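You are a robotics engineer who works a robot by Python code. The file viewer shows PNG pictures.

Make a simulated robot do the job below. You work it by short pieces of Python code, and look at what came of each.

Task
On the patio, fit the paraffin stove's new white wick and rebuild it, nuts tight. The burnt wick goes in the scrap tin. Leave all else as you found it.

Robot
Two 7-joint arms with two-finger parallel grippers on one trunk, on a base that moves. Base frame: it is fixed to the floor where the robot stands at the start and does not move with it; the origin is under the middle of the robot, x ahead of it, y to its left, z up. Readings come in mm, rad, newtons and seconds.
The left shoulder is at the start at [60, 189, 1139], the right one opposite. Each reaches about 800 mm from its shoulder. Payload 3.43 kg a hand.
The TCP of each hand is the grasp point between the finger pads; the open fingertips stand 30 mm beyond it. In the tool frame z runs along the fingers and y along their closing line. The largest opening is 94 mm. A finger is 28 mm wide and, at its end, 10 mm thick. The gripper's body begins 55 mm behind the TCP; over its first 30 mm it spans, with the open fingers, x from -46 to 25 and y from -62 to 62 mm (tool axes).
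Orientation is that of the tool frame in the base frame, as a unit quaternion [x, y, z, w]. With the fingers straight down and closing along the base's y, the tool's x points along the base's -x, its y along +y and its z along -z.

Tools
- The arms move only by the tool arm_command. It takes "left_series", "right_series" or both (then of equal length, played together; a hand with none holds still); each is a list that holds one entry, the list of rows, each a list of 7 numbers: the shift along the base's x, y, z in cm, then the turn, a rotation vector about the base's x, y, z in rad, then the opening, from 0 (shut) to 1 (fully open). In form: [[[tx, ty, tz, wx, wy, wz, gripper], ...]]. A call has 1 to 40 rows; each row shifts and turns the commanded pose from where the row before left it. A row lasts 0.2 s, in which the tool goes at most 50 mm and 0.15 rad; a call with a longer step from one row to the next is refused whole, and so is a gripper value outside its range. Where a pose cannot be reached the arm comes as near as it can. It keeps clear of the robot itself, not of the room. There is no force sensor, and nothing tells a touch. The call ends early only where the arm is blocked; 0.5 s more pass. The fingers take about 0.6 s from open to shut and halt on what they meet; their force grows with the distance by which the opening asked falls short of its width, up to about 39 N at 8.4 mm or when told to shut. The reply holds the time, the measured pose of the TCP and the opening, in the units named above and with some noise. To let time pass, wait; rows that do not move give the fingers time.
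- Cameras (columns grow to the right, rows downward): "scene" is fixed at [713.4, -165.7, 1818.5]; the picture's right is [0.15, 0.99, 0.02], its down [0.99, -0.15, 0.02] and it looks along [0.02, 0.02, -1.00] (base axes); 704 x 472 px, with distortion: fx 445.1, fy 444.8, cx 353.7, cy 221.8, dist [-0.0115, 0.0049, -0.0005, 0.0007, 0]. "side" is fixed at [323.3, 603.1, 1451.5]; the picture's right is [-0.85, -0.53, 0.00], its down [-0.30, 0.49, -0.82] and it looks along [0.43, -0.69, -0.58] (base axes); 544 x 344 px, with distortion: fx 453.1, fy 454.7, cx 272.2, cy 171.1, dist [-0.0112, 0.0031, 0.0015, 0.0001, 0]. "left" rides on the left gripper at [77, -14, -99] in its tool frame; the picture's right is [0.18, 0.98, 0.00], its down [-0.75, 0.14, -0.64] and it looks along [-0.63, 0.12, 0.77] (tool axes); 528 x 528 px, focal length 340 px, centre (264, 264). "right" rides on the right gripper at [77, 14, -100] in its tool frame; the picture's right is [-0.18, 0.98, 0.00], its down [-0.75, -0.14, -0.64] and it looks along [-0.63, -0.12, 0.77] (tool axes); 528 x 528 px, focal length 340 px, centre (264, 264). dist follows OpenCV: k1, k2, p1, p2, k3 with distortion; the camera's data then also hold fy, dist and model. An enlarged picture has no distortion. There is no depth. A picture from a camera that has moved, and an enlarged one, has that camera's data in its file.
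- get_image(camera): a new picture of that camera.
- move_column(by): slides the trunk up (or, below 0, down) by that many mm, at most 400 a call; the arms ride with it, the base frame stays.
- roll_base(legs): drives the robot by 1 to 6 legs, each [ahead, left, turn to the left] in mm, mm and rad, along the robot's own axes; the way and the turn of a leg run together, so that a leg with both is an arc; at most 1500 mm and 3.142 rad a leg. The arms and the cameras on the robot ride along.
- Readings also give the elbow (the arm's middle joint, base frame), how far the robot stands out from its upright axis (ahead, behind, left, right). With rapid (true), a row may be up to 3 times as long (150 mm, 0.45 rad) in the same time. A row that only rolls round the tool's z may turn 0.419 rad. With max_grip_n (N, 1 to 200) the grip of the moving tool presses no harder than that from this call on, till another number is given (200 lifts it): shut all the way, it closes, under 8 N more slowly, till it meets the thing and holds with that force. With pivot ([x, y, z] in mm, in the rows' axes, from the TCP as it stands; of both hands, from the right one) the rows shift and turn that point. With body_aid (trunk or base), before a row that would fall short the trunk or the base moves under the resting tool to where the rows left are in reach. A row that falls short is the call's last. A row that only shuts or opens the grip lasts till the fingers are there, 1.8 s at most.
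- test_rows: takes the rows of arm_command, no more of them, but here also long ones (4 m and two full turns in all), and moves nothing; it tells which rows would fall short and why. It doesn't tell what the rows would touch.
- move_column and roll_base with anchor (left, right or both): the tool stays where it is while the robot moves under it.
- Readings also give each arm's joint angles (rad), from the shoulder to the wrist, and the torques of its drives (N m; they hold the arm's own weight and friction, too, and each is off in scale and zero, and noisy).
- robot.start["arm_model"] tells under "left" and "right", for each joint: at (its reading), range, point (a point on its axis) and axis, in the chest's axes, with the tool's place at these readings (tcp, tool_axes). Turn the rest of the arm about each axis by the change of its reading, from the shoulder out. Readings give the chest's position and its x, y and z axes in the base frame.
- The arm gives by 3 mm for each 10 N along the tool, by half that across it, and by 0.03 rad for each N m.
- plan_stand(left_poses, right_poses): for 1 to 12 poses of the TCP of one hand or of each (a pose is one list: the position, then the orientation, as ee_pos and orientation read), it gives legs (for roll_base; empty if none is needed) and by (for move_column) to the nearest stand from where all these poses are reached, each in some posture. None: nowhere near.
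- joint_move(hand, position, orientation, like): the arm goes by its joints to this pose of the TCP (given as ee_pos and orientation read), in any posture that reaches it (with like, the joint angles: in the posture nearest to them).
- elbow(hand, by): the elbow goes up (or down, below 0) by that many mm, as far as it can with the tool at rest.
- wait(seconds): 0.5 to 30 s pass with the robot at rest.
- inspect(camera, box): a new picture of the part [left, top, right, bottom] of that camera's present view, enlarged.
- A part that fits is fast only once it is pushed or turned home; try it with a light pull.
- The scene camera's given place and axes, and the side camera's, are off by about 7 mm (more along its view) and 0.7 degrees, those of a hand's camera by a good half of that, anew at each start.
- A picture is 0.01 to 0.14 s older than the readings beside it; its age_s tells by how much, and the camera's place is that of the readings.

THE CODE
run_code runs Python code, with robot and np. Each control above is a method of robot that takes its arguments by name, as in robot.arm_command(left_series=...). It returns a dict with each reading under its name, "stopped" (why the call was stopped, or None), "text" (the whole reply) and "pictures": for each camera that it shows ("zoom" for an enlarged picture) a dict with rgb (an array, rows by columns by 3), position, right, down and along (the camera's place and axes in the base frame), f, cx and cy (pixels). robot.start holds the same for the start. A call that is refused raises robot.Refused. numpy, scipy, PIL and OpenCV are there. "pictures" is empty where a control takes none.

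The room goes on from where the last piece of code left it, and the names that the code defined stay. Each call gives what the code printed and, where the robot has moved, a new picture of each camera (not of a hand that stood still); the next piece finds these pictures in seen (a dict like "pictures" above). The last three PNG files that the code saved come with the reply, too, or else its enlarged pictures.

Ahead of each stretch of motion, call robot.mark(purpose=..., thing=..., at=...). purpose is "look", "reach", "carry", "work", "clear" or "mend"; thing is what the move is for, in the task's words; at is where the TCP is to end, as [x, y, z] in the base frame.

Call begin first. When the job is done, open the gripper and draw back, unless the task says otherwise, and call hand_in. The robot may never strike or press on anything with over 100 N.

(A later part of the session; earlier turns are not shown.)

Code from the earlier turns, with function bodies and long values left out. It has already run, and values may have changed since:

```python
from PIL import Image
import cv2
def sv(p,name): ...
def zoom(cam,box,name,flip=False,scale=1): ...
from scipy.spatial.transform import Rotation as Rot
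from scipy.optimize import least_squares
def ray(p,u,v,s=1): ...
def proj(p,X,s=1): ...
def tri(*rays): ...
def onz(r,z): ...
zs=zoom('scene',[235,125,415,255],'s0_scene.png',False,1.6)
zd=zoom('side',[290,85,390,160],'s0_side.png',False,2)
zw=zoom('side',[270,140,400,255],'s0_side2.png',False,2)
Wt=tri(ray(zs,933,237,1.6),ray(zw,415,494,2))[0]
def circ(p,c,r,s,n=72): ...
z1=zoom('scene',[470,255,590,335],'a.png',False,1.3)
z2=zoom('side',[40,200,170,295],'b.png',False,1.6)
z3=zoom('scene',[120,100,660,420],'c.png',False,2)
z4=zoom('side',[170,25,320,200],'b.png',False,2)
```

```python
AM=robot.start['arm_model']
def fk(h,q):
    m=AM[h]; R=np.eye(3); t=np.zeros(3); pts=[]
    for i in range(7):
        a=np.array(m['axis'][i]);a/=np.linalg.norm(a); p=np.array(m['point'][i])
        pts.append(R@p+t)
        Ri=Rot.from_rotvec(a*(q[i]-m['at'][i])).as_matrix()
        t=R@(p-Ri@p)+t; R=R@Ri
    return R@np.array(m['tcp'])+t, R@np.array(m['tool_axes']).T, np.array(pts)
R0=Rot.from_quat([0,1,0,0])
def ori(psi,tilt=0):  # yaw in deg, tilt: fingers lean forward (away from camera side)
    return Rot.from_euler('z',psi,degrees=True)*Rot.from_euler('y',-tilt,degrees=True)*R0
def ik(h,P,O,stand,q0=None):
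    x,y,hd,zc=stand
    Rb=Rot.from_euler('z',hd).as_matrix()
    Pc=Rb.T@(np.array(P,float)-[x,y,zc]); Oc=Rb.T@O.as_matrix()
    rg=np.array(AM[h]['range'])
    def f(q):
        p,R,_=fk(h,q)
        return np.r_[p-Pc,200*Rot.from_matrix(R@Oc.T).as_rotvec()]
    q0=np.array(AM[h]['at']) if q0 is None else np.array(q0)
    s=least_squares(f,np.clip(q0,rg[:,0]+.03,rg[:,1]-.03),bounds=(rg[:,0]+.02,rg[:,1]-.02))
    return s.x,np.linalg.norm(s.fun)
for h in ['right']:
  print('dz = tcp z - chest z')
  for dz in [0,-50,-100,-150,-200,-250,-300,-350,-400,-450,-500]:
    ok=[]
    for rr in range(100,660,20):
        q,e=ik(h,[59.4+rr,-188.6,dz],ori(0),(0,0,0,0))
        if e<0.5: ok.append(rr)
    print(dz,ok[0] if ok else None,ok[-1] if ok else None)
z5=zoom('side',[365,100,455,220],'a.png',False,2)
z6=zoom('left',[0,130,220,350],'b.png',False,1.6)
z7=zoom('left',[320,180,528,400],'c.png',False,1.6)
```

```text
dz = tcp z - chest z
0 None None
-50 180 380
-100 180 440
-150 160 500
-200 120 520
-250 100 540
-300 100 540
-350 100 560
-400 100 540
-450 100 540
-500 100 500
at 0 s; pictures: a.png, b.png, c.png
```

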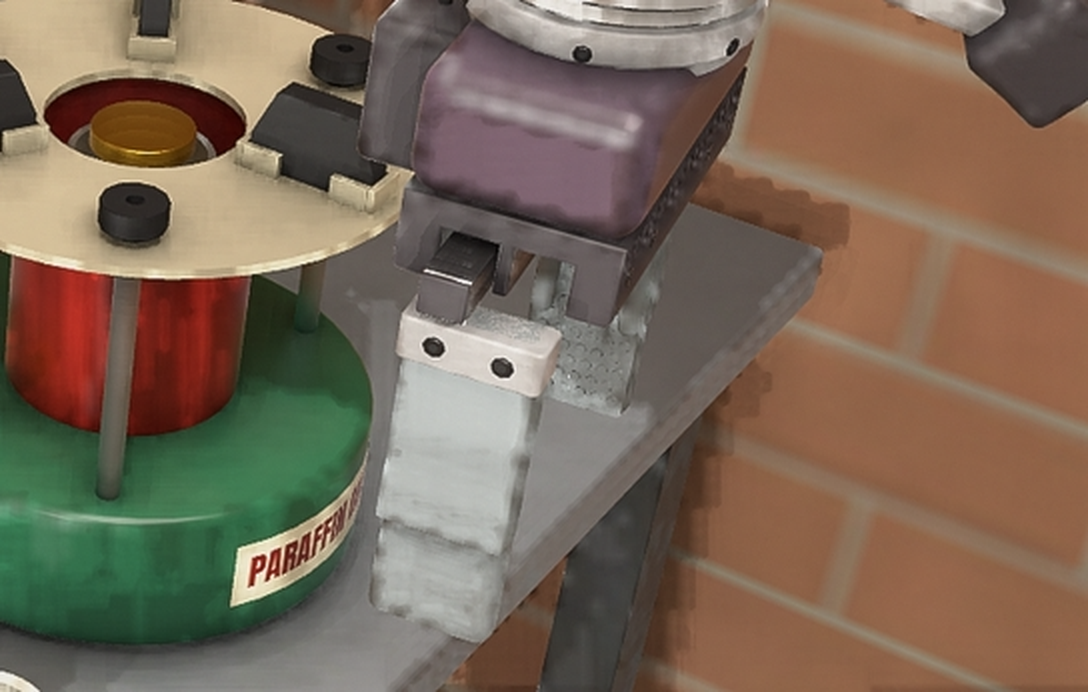

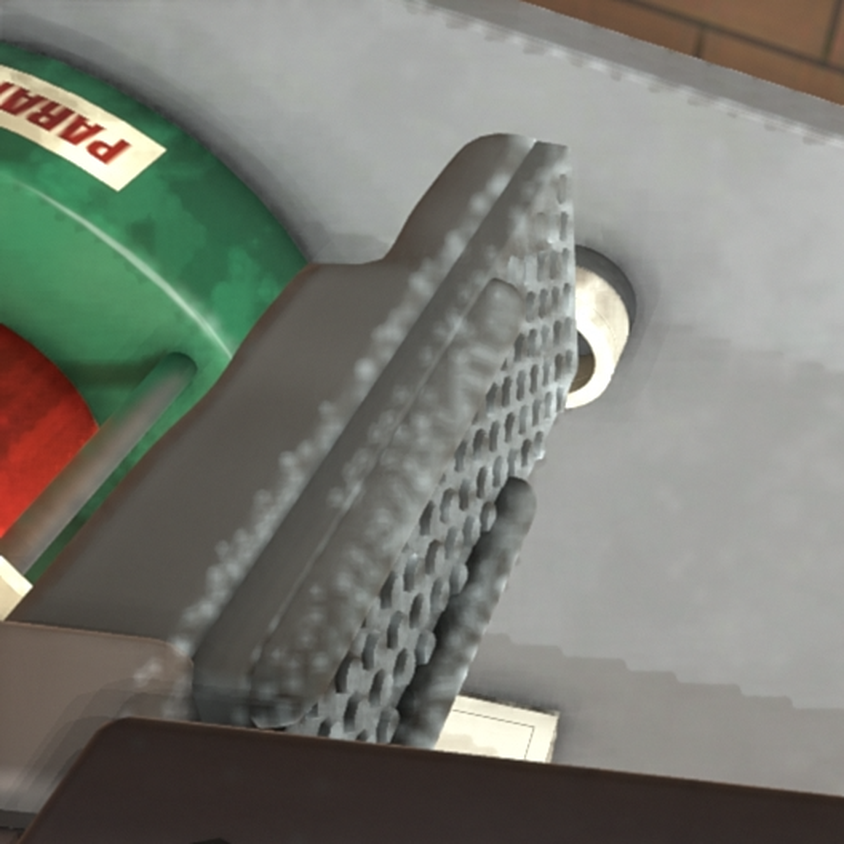

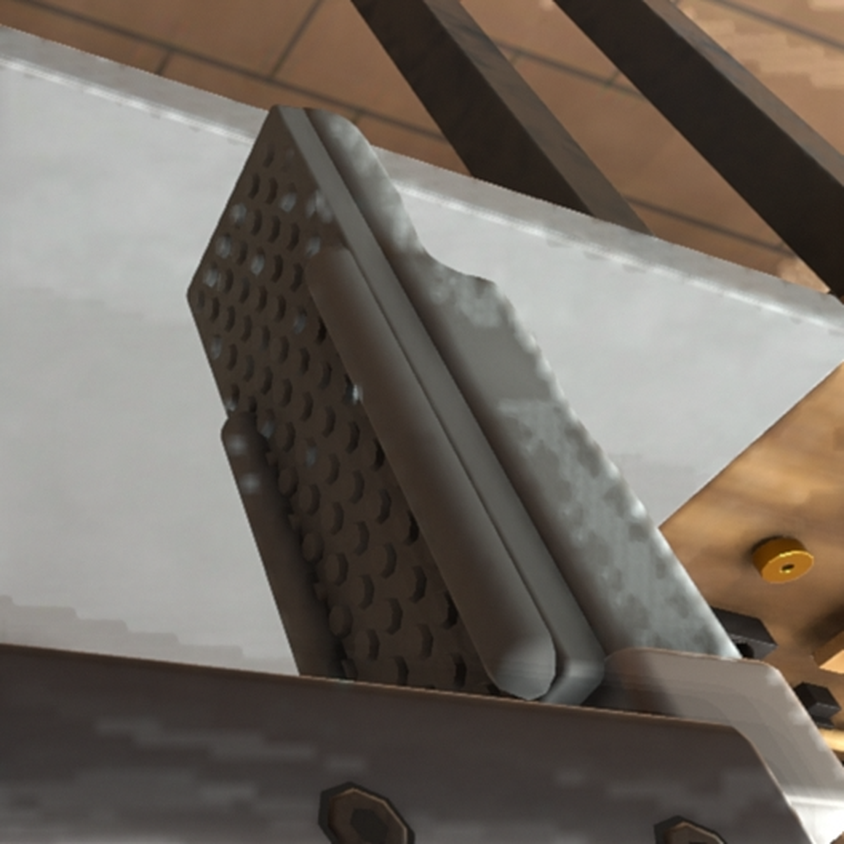

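```python
r=robot.get_image(camera='left'); print(r['text'])
for i in range(5):
    r=robot.get_image(camera='left'); p=r['pictures']['left']; print(p['position'],p['along'].round(4).tolist(),r.get('left_ee_pos'))
T0=np.array([450,-601.5]);eu=np.array([0.9896,-0.1436]);ev=np.array([0.1436,0.9896])
def tb(u,v): return T0+eu*u+ev*v
stand=(320,-50,-0.25,1260)
for h,P,psi in [('left',[662,-236,880],-68),('left',[662,-236,1090],-68),('left',[662,-236,880],-8),('left',[950,210,830],0),('left',[950,210,900],0),('left',[623,-49,815],-40),('left',[*tb(200,680),880],-30),('left',[*tb(100,760),810],-30),('left',[708,-177,1000],52),('left',[630,-156,990],100),
  ('right',[587,-226,1000],-8),('right',[691,-306,1000],-68),('right',[747,-248,990],-160),('right',[609,-305,990],150),('right',[630,-156,990],150),('right',[*tb(70,200),808],-8),('right',[*tb(250,200),808],-8),('right',[*tb(50,60),1050],52)]:
    q,e=ik(h,P,ori(psi),stand); print(h,np.round(P),psi,q,round(e,1))
```

```text
taken
[ 356.1   55.3 1189.9] [0.6325, 0.1197, -0.7653] None
[ 356.1   55.3 1189.9] [0.6325, 0.1197, -0.7653] None
[ 356.1   55.3 1189.9] [0.6325, 0.1197, -0.7653] None
[ 356.1   55.3 1189.9] [0.6325, 0.1197, -0.7653] None
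[ 356.1   55.3 1189.9] [0.6325, 0.1197, -0.7653] None
left [ 662 -236  880] -68 [-0.73  1.11  0.25  1.44  0.    0.34 -0.21] 0.0
left [ 662 -236 1090] -68 [-0.73  0.62  0.14  1.68  0.    0.7  -0.21] 0.0
left [ 662 -236  880] -8 [-0.73  1.11  0.26  1.44  0.    0.34  0.84] 0.0
left [950 210 830] 0 [ 0.42  1.66 -0.01  0.69 -0.    0.8  -0.17] 0.7
left [950 210 900] 0 [ 0.42  1.62 -0.41  1.15 -0.    0.78 -0.17] 0.0
left [623 -49 815] -40 [-0.45  0.72  1.2   1.29  0.   -0.06  0.  ] 0.0
left [746.  43. 880.] -30 [ 0.02  0.96  0.36  1.81 -0.21  0.01 -0.08] 0.4
left [658. 136. 810.] -30 [ 0.33  1.    0.74  1.71  0.   -0.31 -0.6 ] 0.0
left [ 708 -177 1000] 52 [-0.56  0.77  0.2   1.72  0.    0.45  1.71] 0.0
left [ 630 -156  990] 100 [-0.68  0.72  0.17  2.03  0.    0.22  2.67] 0.0
right [ 587 -226 1000] -8 [-0.33  0.41  0.51  2.18  0.18  0.04  0.04] 1.5
right [ 691 -306 1000] -68 [-0.09  0.64  0.32  1.85  0.    0.33  1.02] 0.0
right [ 747 -248  990] -160 [-0.25  0.82  0.18  1.69  0.    0.45  2.79] 0.0
right [ 609 -305  990] 150 [-0.05  0.53  0.41  2.13  0.    0.08 -2.83] 0.0
right [ 630 -156  990] 150 [-0.55  0.62  0.3   2.08 -0.    0.15 -2.32] 0.2
right [ 548. -414.  808.] -8 [ 0.4   1.1   0.55  1.71  0.   -0.21 -0.51] 0.0
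right [ 726. -439.  808.] -8 [ 0.2   1.33  0.29  1.15  0.    0.36 -0.31] 0.0
right [ 508. -549. 1050.] 52 [ 0.79  0.85 -0.42  2.33 -0.    0.38 -1.95] 0.0
at 0 s; pictures: none, as the robot has not moved
```

```python
import pickle
LOG=[]; OBS={}
def show(r):
    for h in ['left','right']:
        O=Rot.from_quat(r[h+'_orientation'])*R0.inv()
        print(h,np.array(r[h+'_ee_pos']),'ypr',O.as_euler('ZYX',degrees=True),'w',r[h+'_gripper_width'],'q',np.array(r[h+'_joint angles']))
    print('t',r['clock'],'stopped',r['stopped'],'chest',r['chest position'])
robot.mark(purpose='reach',thing='paraffin stove',at=[569,-381,1190])
r=robot.move_column(by=120); show(r)
r=robot.roll_base(legs=[[324,-10,-0.25]]); show(r); print(r['text']); last=r
```

```text
left [ 434.3   69.9 1208.8] ypr [0.   0.11 0.  ] w 94.1 q [-0.3   0.38  0.    1.8   0.    0.96  0.3 ]
right [ 321.8 -259.3 1191.1] ypr [0.   0.11 0.  ] w 93.9 q [ 0.26 -0.01  0.18  2.21  0.    0.76 -0.26]
t 2.0 stopped None chest [1.8, -1.0, 1259.2]
left [ 755.2  -86.5 1210.6] ypr [-14.14  -0.11   0.01] w 94.1 q [-0.31  0.38  0.    1.8   0.    0.96  0.3 ]
right [ 565.8 -377.6 1192.6] ypr [-14.14   0.     0.  ] w 93.9 q [ 0.26 -0.01  0.18  2.21  0.    0.76 -0.26]
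t 4.3 stopped None chest [316.8, -49.2, 1260.0]
clock: 4.3
left_ee_pos: [755.2, -86.5, 1210.6]
left_orientation: [0.123, 0.992, 0.0, 0.001]
left_gripper_width: 94.1
left_joint angles: [-0.307, 0.379, 0.002, 1.799, 0.0, 0.96, 0.305]
left_joint torques: [0.64, -11.55, -7.44, -4.68, 0.13, 0.03, 0.03]
left_elbow: [552.0, 41.0, 1541.6]
right_ee_pos: [565.8, -377.6, 1192.6]
right_orientation: [0.123, 0.992, 0.0, 0.0]
right_gripper_width: 93.9
right_joint angles: [0.262, -0.01, 0.183, 2.211, 0.0, 0.759, -0.262]
right_joint torques: [-0.25, -5.09, -6.61, -4.7, -0.07, 0.04, 0.05]
right_elbow: [380.3, -276.2, 1568.4]
trunk travel left (down, up): [-830.0, 160.0]
robot x, y, heading: [318.6, -49.9, -0.244]
stands out: [481.0, 242.0, 271.0, 321.0]
chest position: [316.8, -49.2, 1260.0]
chest axes: [[0.9698, -0.244, 0.0008], [0.244, 0.9698, 0.0], [-0.0007, 0.0001, 1.0]]
at 4 s; pictures: scene, right, left, side
```

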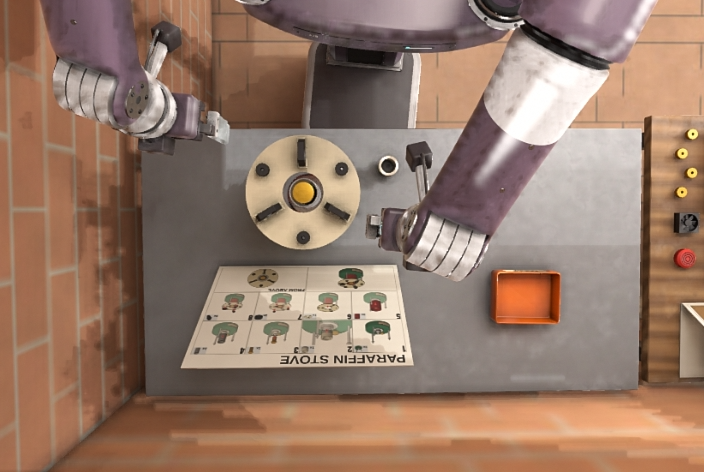

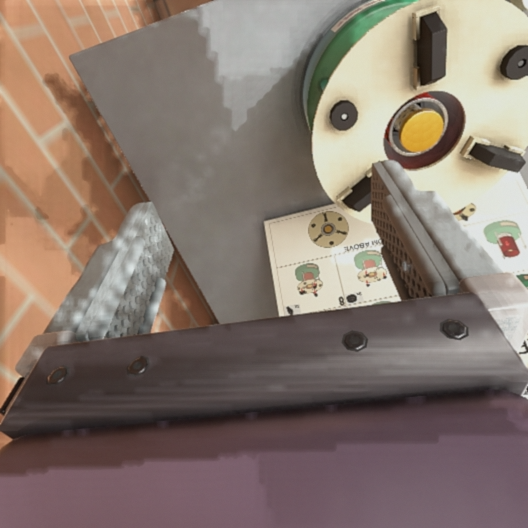

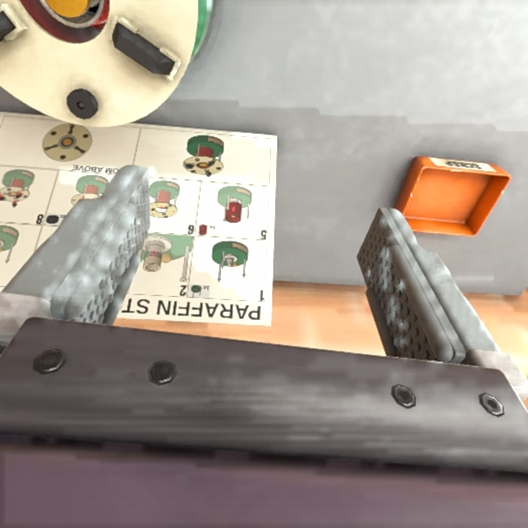

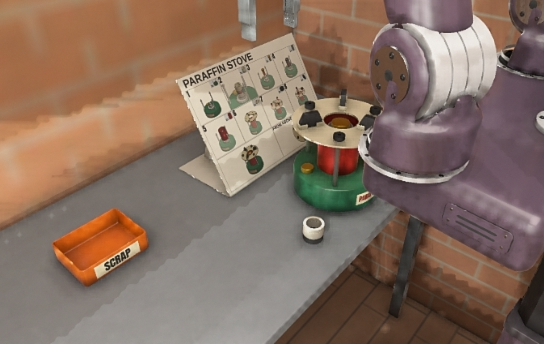

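```python
def camrel(p,r,h):
    O=Rot.from_quat(r[h+'_orientation']).as_matrix()
    return O.T@(p['position']-np.array(r[h+'_ee_pos'])), (O.T@np.array([p['right'],p['down'],p['along']]).T).T
for h in ['left','right']:
    for p,r_ in [(robot.start['pictures'][h],robot.start),(seen[h],last)]:
        a,b=camrel(p,r_,h); print(h,a,b.round(4).tolist(),p['f'])
zr1=zoom('right',[300,0,528,228],'a.png',False,2)
zl1=zoom('left',[0,0,200,200],'b.png',False,2)
zc1=zoom('scene',[180,100,440,275],'c.png',False,2)
print(zr1['position'],seen['right']['position'])
```

```text
left [  77.9  -15.8 -100. ] [[0.1861, 0.9825, 0.0001], [-0.7519, 0.1425, -0.6437], [-0.6325, 0.1197, 0.7653]] 339.7
left [  78.28  -14.28 -100.56] [[0.1825, 0.9832, 0.0006], [-0.7536, 0.1403, -0.6422], [-0.6314, 0.1166, 0.7666]] 339.7
right [ 79.2  13.8 -99.8] [[-0.1843, 0.9828, -0.0002], [-0.7543, -0.1415, -0.6411], [-0.6301, -0.118, 0.7675]] 339.7
right [ 78.73  12.86 -98.3 ] [[-0.1854, 0.9826, 0.0002], [-0.7536, -0.1421, -0.6418], [-0.6306, -0.1191, 0.7669]] 339.7
[ 492.6 -345.9 1290.9] [ 492.6 -345.9 1290.9]
at 4 s; pictures: a.png, b.png, c.png
```

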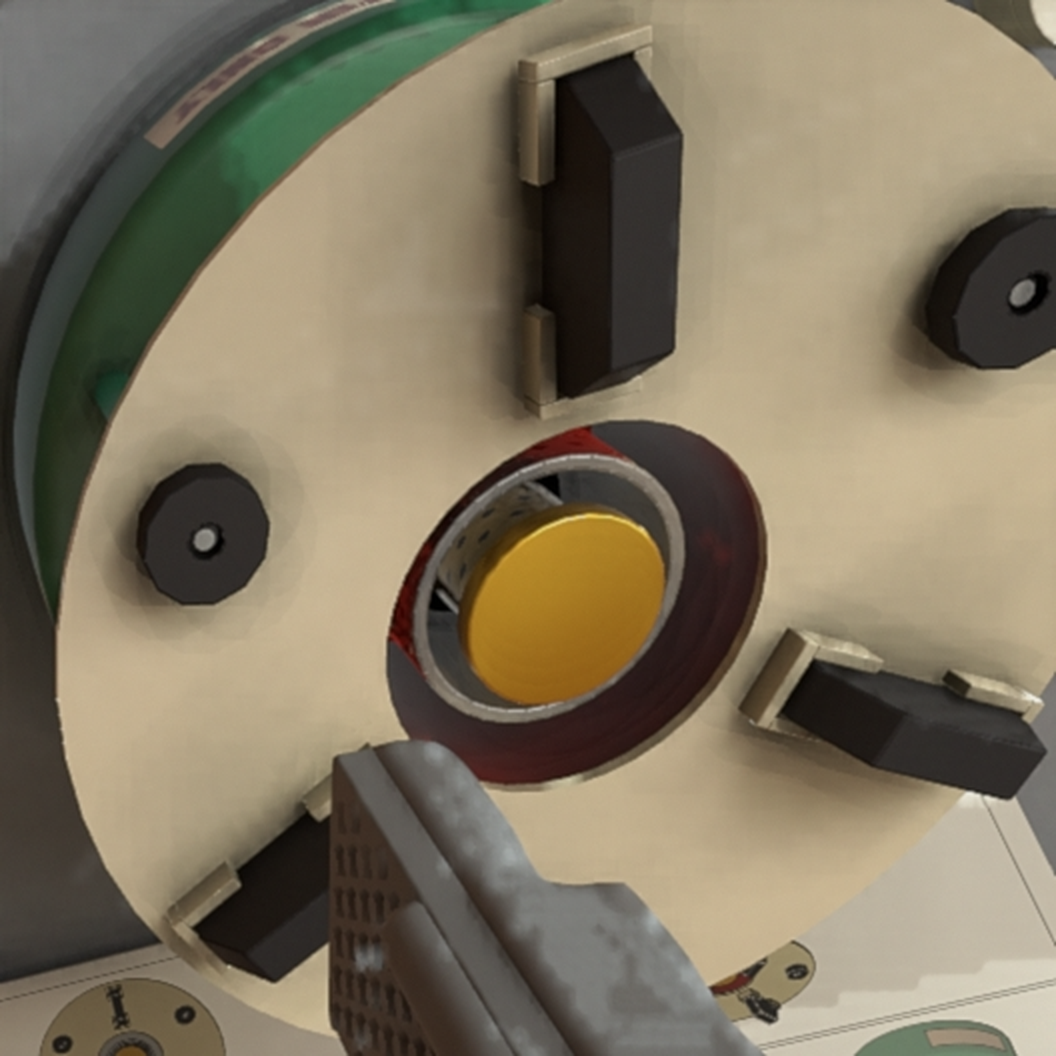

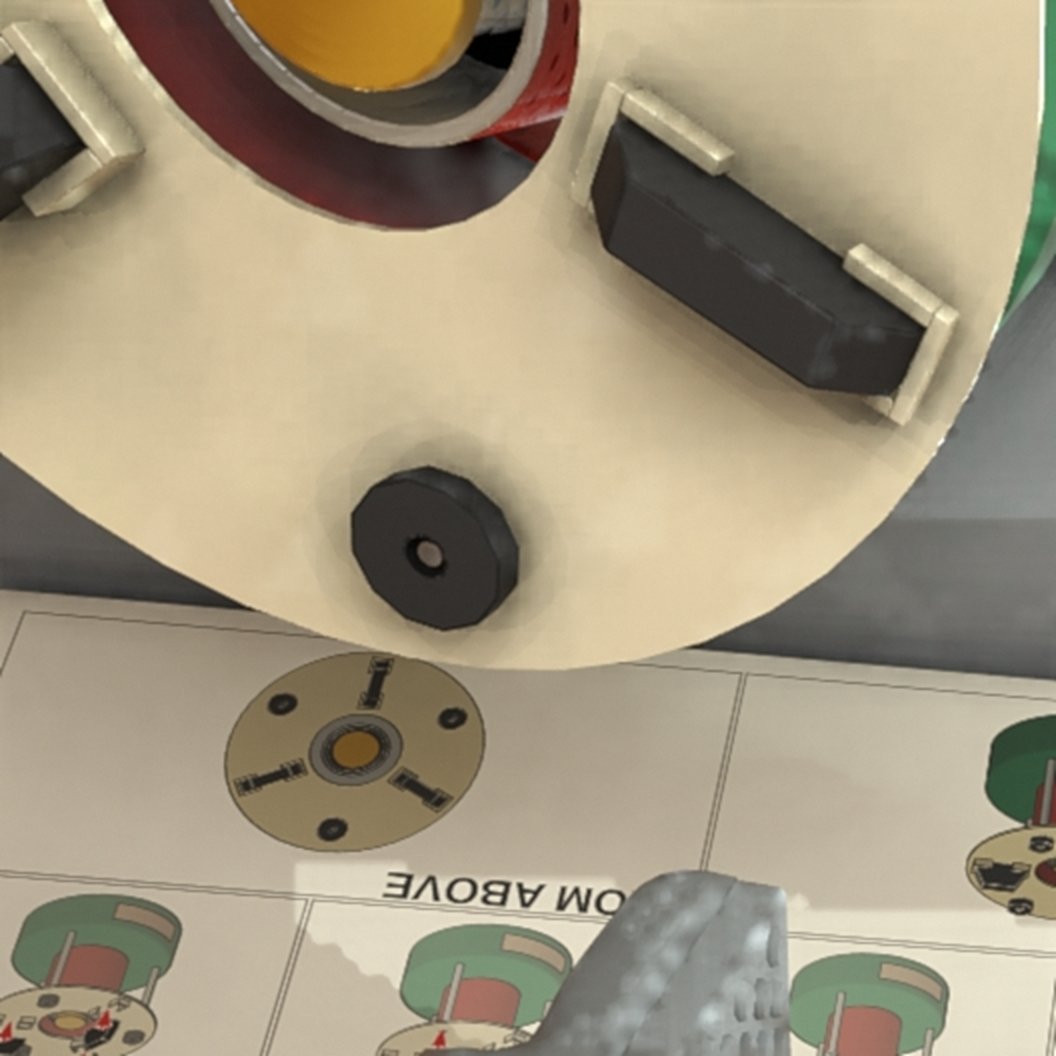

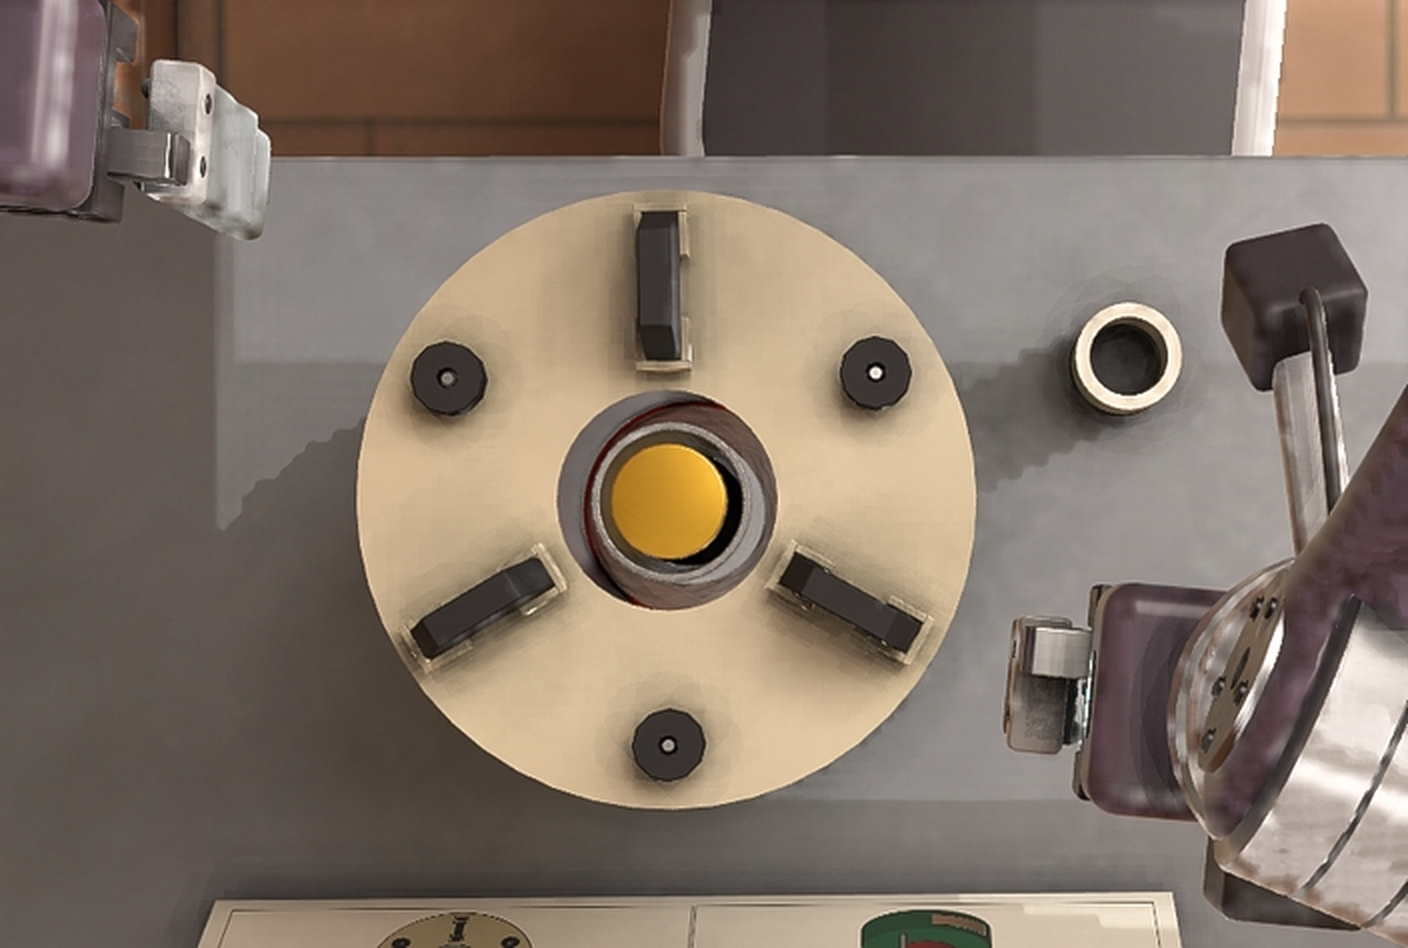

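```python
def grab(cam,box):
    return robot.inspect(camera=cam,box=box)['pictures']['zoom']
def mosaic(zs_,name,s=1):
    ims=[cv2.resize(z['rgb'],None,fx=s,fy=s,interpolation=cv2.INTER_CUBIC) if s!=1 else z['rgb'] for z in zs_]
    Image.fromarray(np.hstack(ims)).save(name)
fl=[grab('left',[85,150,195,260]),grab('left',[325,190,435,300])]
fr=[grab('right',[100,185,210,295]),grab('right',[325,145,435,255])]
mosaic(fl,'a.png',1.4); mosaic(fr,'b.png',1.4)
for h,zz in [('left',fl),('right',fr)]:
    O=Rot.from_quat(last[h+'_orientation']).as_matrix(); P=np.array(last[h+'_ee_pos'])
    for z,sy in zip(zz,[-1,1]):
        print(h,[proj(z,P+O@np.array([sx*14,sy*47,30]),1.4) for sx in [1,-1]])
```

```text
left [array([471.98,  99.31]), array([480.14, 487.35])]
left [array([340.78,  83.58]), array([190.14, 418.89])]
right [array([372.23, 140.21]), array([523.1 , 476.06])]
right [array([360.14, 150.91]), array([348.75, 541.19])]
at 4 s; pictures: a.png, b.png
```

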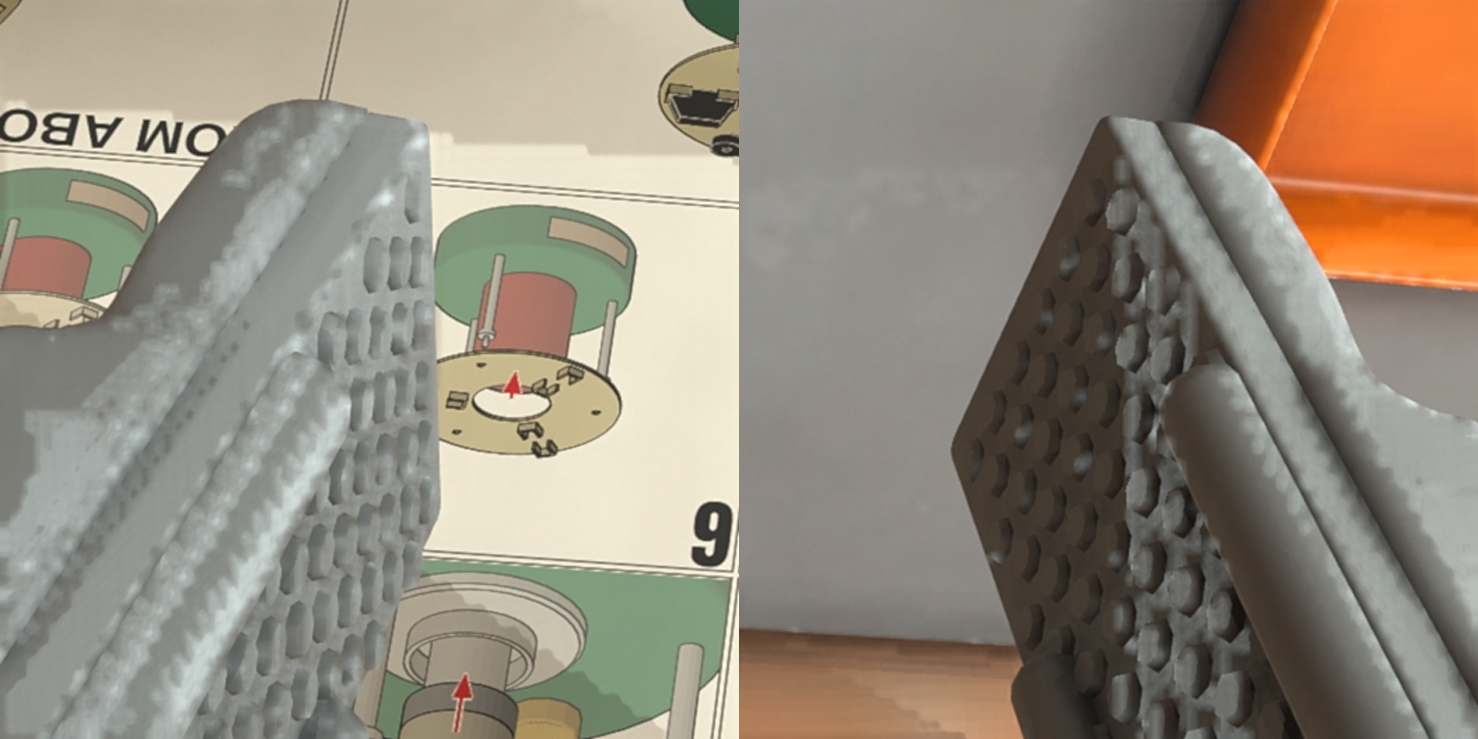

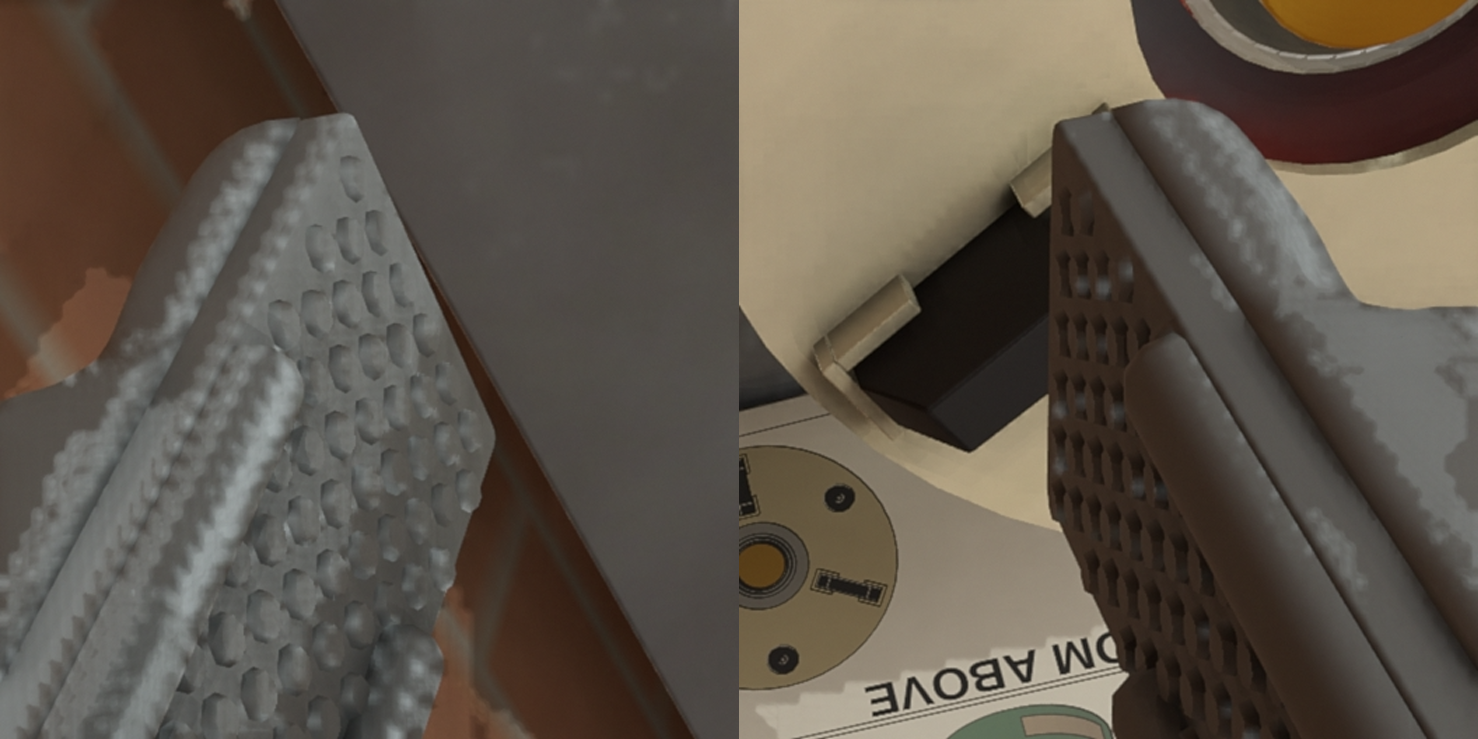

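```python
zl2=zoom('left',[200,110,528,340],'a.png',False,2)
zr2=zoom('right',[50,20,390,330],'b.png',False,2)
Image.fromarray(cv2.resize(robot.start['pictures']['right']['rgb'][220:330,230:400],None,fx=6,fy=6,interpolation=cv2.INTER_CUBIC)).save('c.png')
```

```text
at 4 s; pictures: a.png, b.png, c.png
```

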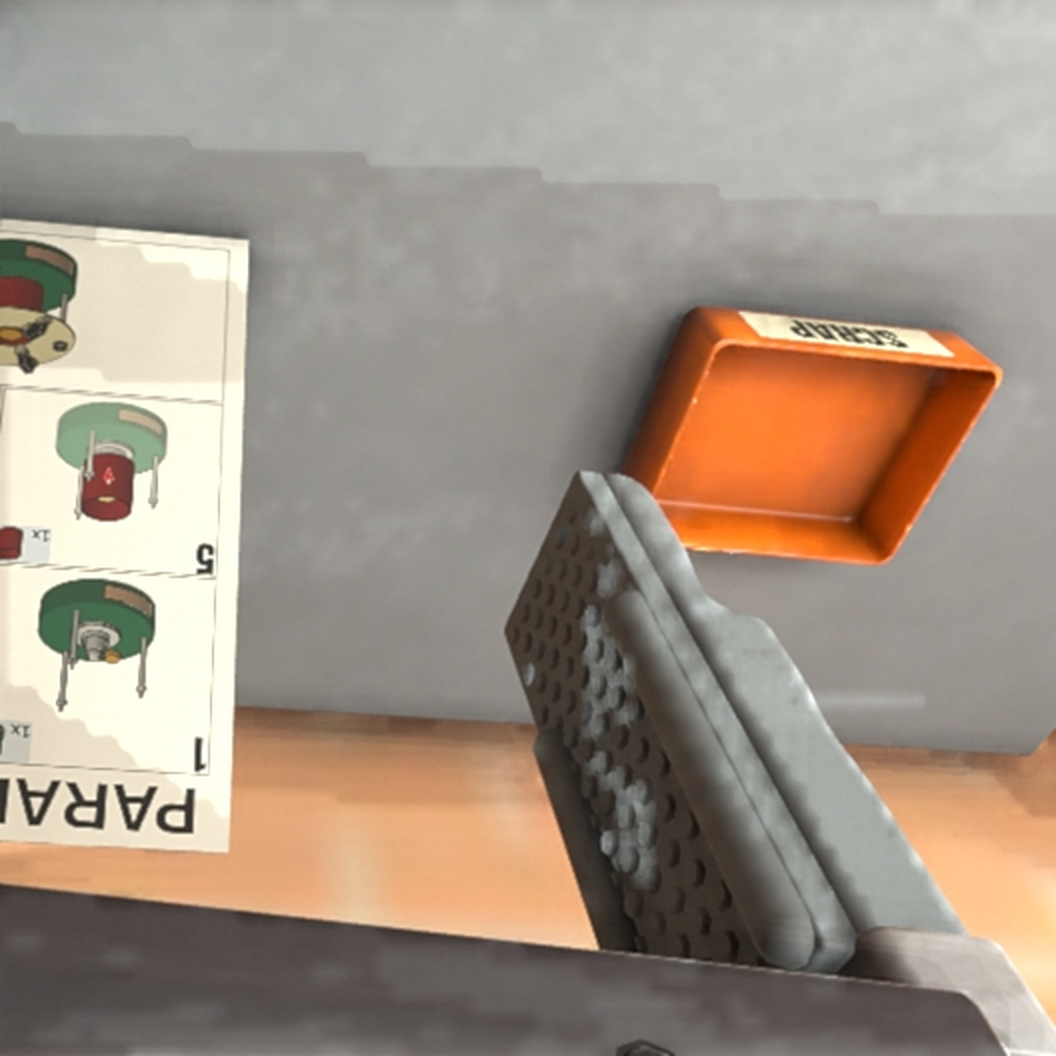

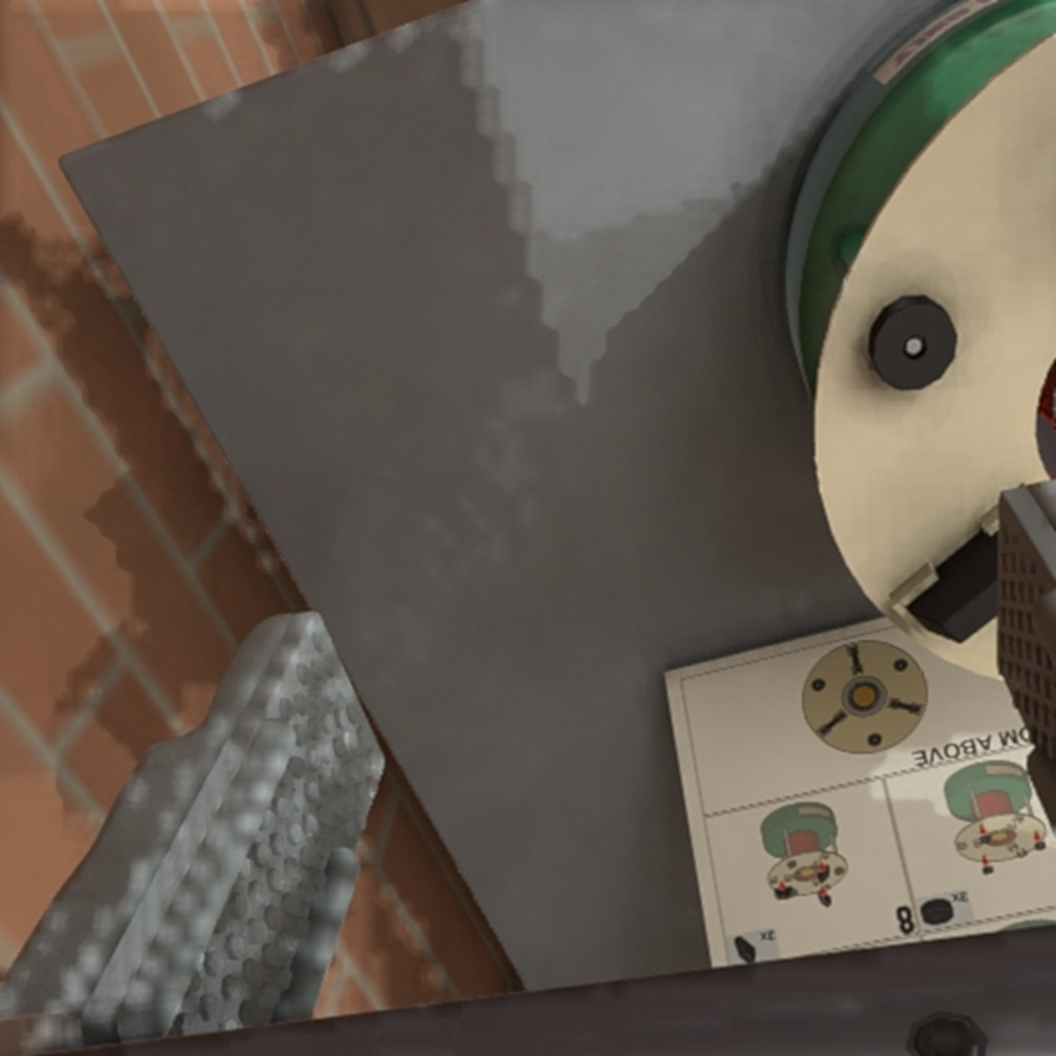

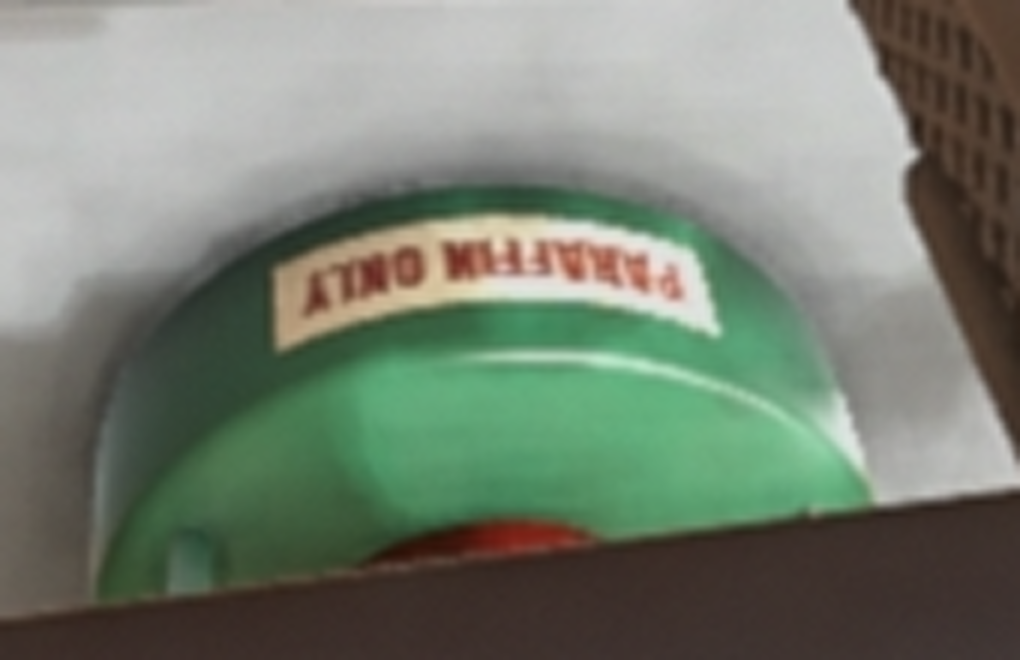

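```python
PAIRS={'left':[],'right':[]}
for h in ['left','right']:
    PAIRS[h].append(camrel(robot.start['pictures'][h],robot.start,h)); PAIRS[h].append(camrel(seen[h],last,h))
def Xnom(h):
    t=np.mean([a for a,b in PAIRS[h]],0); R=Rot.from_matrix([b.T for a,b in PAIRS[h]]).mean().as_matrix()
    return t,R
def camR(p):
    return Rot.from_matrix(np.array([p['right'],p['down'],p['along']]).T).as_matrix()
def tool_from_cam(h,p):
    t,R=Xnom(h); O=camR(p)@R.T
    return p['position']-O@t,O
OB=[]  # cam, pic(no rgb), name, u,v, sigma(px in pic)
def add(cam,p,s,d,sig=1.2):
    q={k:v for k,v in p.items() if k!='rgb'}
    for n,(u,v) in d.items(): OB.append((cam,q,n,u/s,v/s,sig/s))
add('scene',zs,1.6,{'hA':(199,261),'hB':(659,256),'hC':(437,657),'cap':(437,395),'wick':(933,237)},1.5)
add('side',zd,2,{'hA':(872,214),'hB':(536,457),'hC':(265,169),'cap':(550,337),'r3a':(333,236),'r3c':(203,257)},1.5)
add('side',zw,2,{'wick':(415,494),'lPt':(677,331),'lPb':(669,392)},1.5)
add('scene',z3,2,{'tNR':(56,133),'tFL':(1350,810),'tNL':(1358,131),'shBR':(260,490),'shBL':(723,486),'shTL':(765,746),'shTR':(160,756)},1.5)
add('side',z4,2,{'shTL':(273,218),'shTR':(727,31),'shBL':(484,680)},2.5)
add('scene',z1,1.3,{'scA':(244,115),'scB':(262,129),'scC':(599,132),'scD':(558,119)},2)
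add('side',z2,1.6,{'scA':(640,297),'scB':(627,237),'scC':(370,397),'scD':(390,458)},2)
add('left',zl2,2,{'scA':(737,311),'scB':(756,337),'scC':(955,356),'scD':(921,330),'shBL':(249,240),'shTL':(229,852),'tFL':(1032,753)},1.5)
add('right',zr2,2,{'tNR':(60,160),'shBR':(665,672)},2)
add('right',zr1,2,{'hA':(207,541),'hB':(1028,293),'cap':(565.5,609.5),'lYb':(143,136),'lYt':(162,149),'r3a':(874,763),'r3c':(1046,753)},2)
add('left',zl1,2,{'hC':(426,556),'r3a':(606,249),'r3c':(833,320)},2)
add('left',z6,1.6,{'lPt':(119,191),'lPb':(166,151)},1.5)
add('right',robot.start['pictures']['right'],1,{'lYb':(230+272/6,220+267/6),'lYt':(230+277/6,220+353/6),'lPb':(230+696/6,220+251/6),'lPt':(230+722/6,220+337/6)},0.5)
FO=[]
for h,zz,pp in [('left',fl,[(429,119),(440,512),(365,115),(210,449)]),('right',fr,[(351,111),(497,436),(315,123),(308,512)])]:
    for i,(sy,sx) in enumerate([(-1,1),(-1,-1),(1,1),(1,-1)]):
        z=zz[i//2]; FO.append((h,{k:v for k,v in z.items() if k!='rgb'},sx,sy,pp[i][0]/1.4,pp[i][1]/1.4))
CAMS=['scene','side','left','right']
COR={c:np.zeros(6) for c in CAMS}
def corr(cam,p,c=None):
    c=COR[cam] if c is None else c
    R=camR(p); R2=R@Rot.from_rotvec(c[:3]/1000).as_matrix()
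    q=dict(p); q['position']=p['position']+R@c[3:]; q['right'],q['down'],q['along']=R2.T
    return q
def pj(p,X):
    d=np.array(X,float)-p['position']; zz=d@p['along']
    return np.stack([p['cx']+p['f']*(d@p['right'])/zz,p['cy']+p.get('fy',p['f'])*(d@p['down'])/zz],-1)
def ry(p,u,v):
    d=p['along']+p['right']*(u-p['cx'])/p['f']+p['down']*(v-p['cy'])/p.get('fy',p['f'])
    return p['position'],d/np.linalg.norm(d)
LM={}
LEVEL=[['hA','hB','hC'],['tNR','tFL','tNL'],['shBR','shBL'],['shTL','shTR'],['scA','scD'],['scB','scC'],['lYb','lPb'],['lYt','lPt'],['r3a','r3c']]
def ba(verbose=True):
    global FING
    names=sorted({o[2] for o in OB})
    for n in names:
        if n not in LM:
            rs=[ry(corr(o[0],o[1]),o[3],o[4]) for o in OB if o[2]==n]
            LM[n]=tri(*rs)[0] if len(rs)>1 else onz(rs[0],775)
    x0=np.r_[np.concatenate([COR[c] for c in CAMS]),[14,47.5,30],np.concatenate([LM[n] for n in names])]
    pics={id(o[1]):(o[0],o[1]) for o in OB}
    ft=[tool_from_cam(o[0],o[1]) for o in FO]
    def f(x):
        C={c:x[6*i:6*i+6] for i,c in enumerate(CAMS)}; F=x[24:27]; L=dict(zip(names,x[27:].reshape(-1,3)))
        cp={k:corr(c,p,C[c]) for k,(c,p) in pics.items()}
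        res=[]
        for cam,p,n,u,v,sg in OB:
            sg2=np.hypot(sg,p['f']*0.0004)
            res+=list((pj(cp[id(p)],L[n])-[u,v])/sg2)
        for (h,p,sx,sy,u,v),(P,O) in zip(FO,ft):
            res+=list((pj(corr(h,p,C[h]),P+O@(F*[sx,sy,1]))-[u,v])/3)
        for c in CAMS:
            res+=list(C[c]/([9,9,9,5,5,10] if c in('scene','side') else [5,5,5,3,3,3]))
        res+=list((F-[14,47.5,30])/[0.7,0.8,0.7])
        for g in LEVEL:
            g=[n for n in g if n in L]
            for n in g[1:]: res.append((L[n][2]-L[g[0]][2])/0.3)
        for n in names: res+=list((L[n]-LM[n])/500)
        return np.array(res)
    s=least_squares(f,x0,loss='soft_l1',f_scale=2,x_scale=1.0)
    x=s.x
    for i,c in enumerate(CAMS): COR[c]=x[6*i:6*i+6]
    FING=x[24:27]
    for n,v in zip(names,x[27:].reshape(-1,3)): LM[n]=v
    sd=np.sqrt(np.diag(np.linalg.inv(s.jac.T@s.jac)))
    if verbose:
        print('cost',s.cost,'fing',FING)
        for i,c in enumerate(CAMS): print(c,COR[c],sd[6*i:6*i+6])
        for i,n in enumerate(names): print(n,LM[n],sd[27+3*i:30+3*i])
        for i,o in enumerate(OB):
            if np.abs(s.fun[2*i:2*i+2]).max()>2: print('  big',i,o[0],o[2],s.fun[2*i:2*i+2])
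        print('finger res',s.fun[2*len(OB):2*len(OB)+2*len(FO)])
ba()
```

```text
cost 47.64684534516123 fing [13.88 47.86 30.02]
scene [-11.87  -5.12   5.3   -4.43  -0.38  -1.14] [3.73 2.56 1.86 2.12 3.26 2.27]
side [-0.14 -6.31  2.86  5.31  1.89  2.72] [3.05 3.63 2.29 3.71 3.09 2.91]
left [ 8.19  0.16  1.26  1.01 -1.16  3.66] [3.39 2.4  1.7  0.42 0.69 1.65]
right [ 1.74  0.97  1.67  1.44  2.95 -3.66] [2.88 2.49 1.71 0.47 0.65 1.71]
cap [ 668.4  -247.57  944.11] [1.19 0.74 1.87]
hA [ 614.32 -316.46  962.04] [1.11 0.66 1.8 ]
hB [ 635.67 -166.21  961.98] [1.14 0.78 1.78]
hC [ 755.34 -259.92  962.07] [1.21 0.78 1.81]
lPb [ 585.82 -182.28  781.24] [1.5  1.03 1.94]
lPt [ 585.43 -181.48  812.12] [1.44 0.98 1.9 ]
lYb [ 571.03 -287.43  781.22] [1.41 0.95 1.94]
lYt [ 571.23 -287.24  812.16] [1.34 0.89 1.9 ]
r3a [ 709.23 -204.06  981.72] [1.12 0.66 1.79]
r3c [ 721.54 -171.66  981.97] [1.15 0.65 1.8 ]
scA [914.57 175.6  767.41] [1.9  1.55 2.3 ]
scB [914.84 173.43 796.74] [1.85 1.54 2.26]
scC [931.29 273.71 796.84] [1.95 1.75 2.26]
scD [931.36 273.37 767.39] [2.   1.78 2.3 ]
shBL [864.05 -70.77 764.37] [1.89 1.26 2.9 ]
shBR [ 802.52 -487.35  764.38] [1.94 1.64 2.91]
shTL [1011.32  -92.85 1025.47] [1.92 0.88 2.18]
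shTR [ 950.74 -507.44 1025.46] [1.81 1.67 2.2 ]
tFL [1263.43  470.48  753.85] [4.12 4.08 5.14]
tNL [632.38 564.9  753.85] [2.64 4.04 5.16]
tNR [ 453.42 -620.25  753.85] [1.76 2.94 5.15]
wick [630.71 -58.51 802.58] [1.47 1.26 2.11]
  big 10 side r3c [6.51 7.45]
  big 25 scene scB [3.12 0.52]
finger res [ 0.05 -0.12  0.31  0.09 -0.11 -0.34 -0.11  0.67 -0.27  0.44  0.15  0.99 -0.22  0.09  0.1  -2.21]
at 4 s; pictures: none, as the robot has not moved
```

```python
OB[:]=[o for o in OB if not(o[0]=='side' and o[2]=='r3c')]
from scipy.spatial.transform import Slerp
def ypr(O):
    if not isinstance(O,Rot): O=Rot.from_matrix(O)
    return (O*R0.inv()).as_euler('ZYX',degrees=True)
CMD={}
for h in ['left','right']:
    P,O=tool_from_cam(h,seen[h]); CMD[h]=dict(p=P.copy(),psi=ypr(O)[0],tilt=0.0,g=1.0); print(h,P,ypr(O))
def W(p=None,psi=None,g=None,v=45,r=25,tilt=None,w=8.3): return dict(p=p,psi=psi,g=g,v=v,r=r,tilt=tilt,w=w)
def plan(h,wps,acc=16):
    c=CMD[h]; S=[np.r_[c['p'],c['psi'],c['tilt'],c['g']]]
    for w in wps:
        s=S[-1].copy()
        if w['p'] is not None: s[:3]=w['p']
        if w['psi'] is not None: s[3]=w['psi']
        if w['tilt'] is not None: s[4]=w['tilt']
        if w['g'] is not None: s[5]=w['g']
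        S.append(s)
    pts=[S[0]];lim=[wps[0]]
    def seg(a,b,w,n=40):
        for t in np.linspace(0,1,n+1)[1:]: pts.append(a+(b-a)*t); lim.append(w)
    cur=S[0]
    for i,w in enumerate(wps):
        a,b=S[i],S[i+1]
        if i<len(wps)-1 and w['r']>0:
            c2=S[i+2]; L1=max(np.linalg.norm(b[:3]-a[:3]),1e-6); L2=max(np.linalg.norm(c2[:3]-b[:3]),1e-6)
            b1=b+(a-b)*min(.5,w['r']/L1); b2=b+(c2-b)*min(.5,w['r']/L2)
            seg(cur,b1,w)
            for t in np.linspace(0,1,21)[1:]:
                pts.append((1-t)**2*b1+2*t*(1-t)*b+t*t*b2); lim.append(w if t<.5 else wps[i+1])
            cur=b2
        else: seg(cur,b,w); cur=b
    pts=np.array(pts); d=np.diff(pts,axis=0)
    dl=np.linalg.norm(d[:,:3],axis=1); da=np.hypot(d[:,3],d[:,4])
    ds=np.maximum(np.maximum(dl,da*45/8.3),1e-6)
    tmin=np.maximum(np.maximum(dl/[w['v'] for w in lim[1:]],da/[w['w'] for w in lim[1:]]),1e-9)
    vm=ds/tmin
    v=np.r_[vm[0],np.minimum(vm[1:],vm[:-1]),vm[-1]]; v[0]=min(v[0],3); v[-1]=min(v[-1],2)
    for i in range(len(ds)): v[i+1]=min(v[i+1],np.sqrt(v[i]**2+2*acc*ds[i]))
    for i in range(len(ds))[::-1]: v[i]=min(v[i],np.sqrt(v[i+1]**2+2*acc*ds[i]))
    T=np.r_[0,np.cumsum(np.maximum(2*ds/(v[1:]+v[:-1]),tmin))]
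    n=max(1,int(np.ceil(T[-1]))); tt=np.linspace(0,T[-1],n+1)
    return np.stack([np.interp(tt,T,pts[:,k]) for k in range(6)],1)
def torows(Q):
    rows=[]
    for a,b in zip(Q[:-1],Q[1:]):
        rv=(ori(b[3],b[4])*ori(a[3],a[4]).inv()).as_rotvec()
        rows.append([float(x) for x in np.r_[(b[:3]-a[:3])/10,rv,np.clip(b[5],0,1)]])
    return rows
HIST=[]
def run(Qs,quiet=False,**kw):
    global last
    n=max(len(Q) for Q in Qs.values())
    Qs={h:np.vstack([Q]+[Q[-1:]]*(n-len(Q))) for h,Q in Qs.items()}
    for i0 in range(0,n-1,40):
        args={h+'_series':[torows(Q[i0:i0+41])] for h,Q in Qs.items()}
        r=robot.arm_command(**args,**kw); last=r
        for h,Q in Qs.items():
            e=Q[min(i0+40,n-1)]; CMD[h]=dict(p=e[:3].copy(),psi=e[3],tilt=e[4],g=e[5])
        if r['stopped']: print('STOPPED',r['text']); raise RuntimeError('stopped')
    for h in Qs:
        p=r['pictures'].get(h) or robot.get_image(camera=h)['pictures'][h]
        PAIRS[h].append(camrel(p,r,h)); P,O=tool_from_cam(h,p)
        HIST.append((h,dict(CMD[h]),{k:v for k,v in r.items() if k!='pictures'},{k:v for k,v in p.items() if k!='rgb'}))
        if not quiet: print(h,'cmd',CMD[h]['p'],round(CMD[h]['psi'],1),'| cam-cmd',P-CMD[h]['p'],ypr(O),'| read-cmd',np.array(r[h+'_ee_pos'])-CMD[h]['p'],'w',r[h+'_gripper_width'],'\n    q',np.array(r[h+'_joint angles']),'tq',np.array(r[h+'_joint torques']),'chest z',r['chest position'][2],'t',r['clock'],'rows',n-1)
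    return r
def go(h,*wps,**kw): return run({h:plan(h,list(wps))},**kw)
def grip(h,g,n=1,**kw):
    c=CMD[h]; s=np.r_[c['p'],c['psi'],c['tilt'],g]
    return run({h:np.array([s]*(n+1))},**kw)
def test(h,*wps):
    return robot.test_rows(**{h+'_series':[torows(plan(h,list(wps)))[:40]]})['text']
def mk(purpose,thing,at): robot.mark(purpose=purpose,thing=thing,at=[float(round(x,1)) for x in at])
SC=np.array([668.4,-247.5]); SY=-8.1
def pol(r,a,z): return np.r_[SC+r*np.array([np.cos(np.radians(a)),np.sin(np.radians(a))]),z]
tgt=pol(75,SY+180,1035)
print(test('right',W(tgt+[0,0,30],SY,0.5,r=30),W(tgt)))
mk('reach','pan rest (near)',pol(75,SY+180,995))
go('right',W(tgt+[0,0,30],SY,0.5,r=30),W(tgt))
za=zoom('right',[130,30,410,310],'a.png',False,2)
```

```text
left [ 755.09  -85.88 1210.8 ] [-14.24  -0.06  -0.01]
right [ 565.93 -378.19 1191.89] [-14.17  -0.02  -0.01]
every row is in reach
right cmd [ 594.15 -236.93 1035.  ] -8.1 | cam-cmd [ 1.31  0.11 -0.93] [-8.17 -0.04 -0.08] | read-cmd [ 0.55  0.93 -0.9 ] w 47.2 
    q [-0.29  0.3   0.48  2.19 -0.01  0.17  0.19] tq [ 0.19 -7.67 -6.17 -1.8  -0.01 -0.01  0.02] chest z 1258.7 t 7.2 rows 8
at 7 s; pictures: scene, right, side, a.png
```

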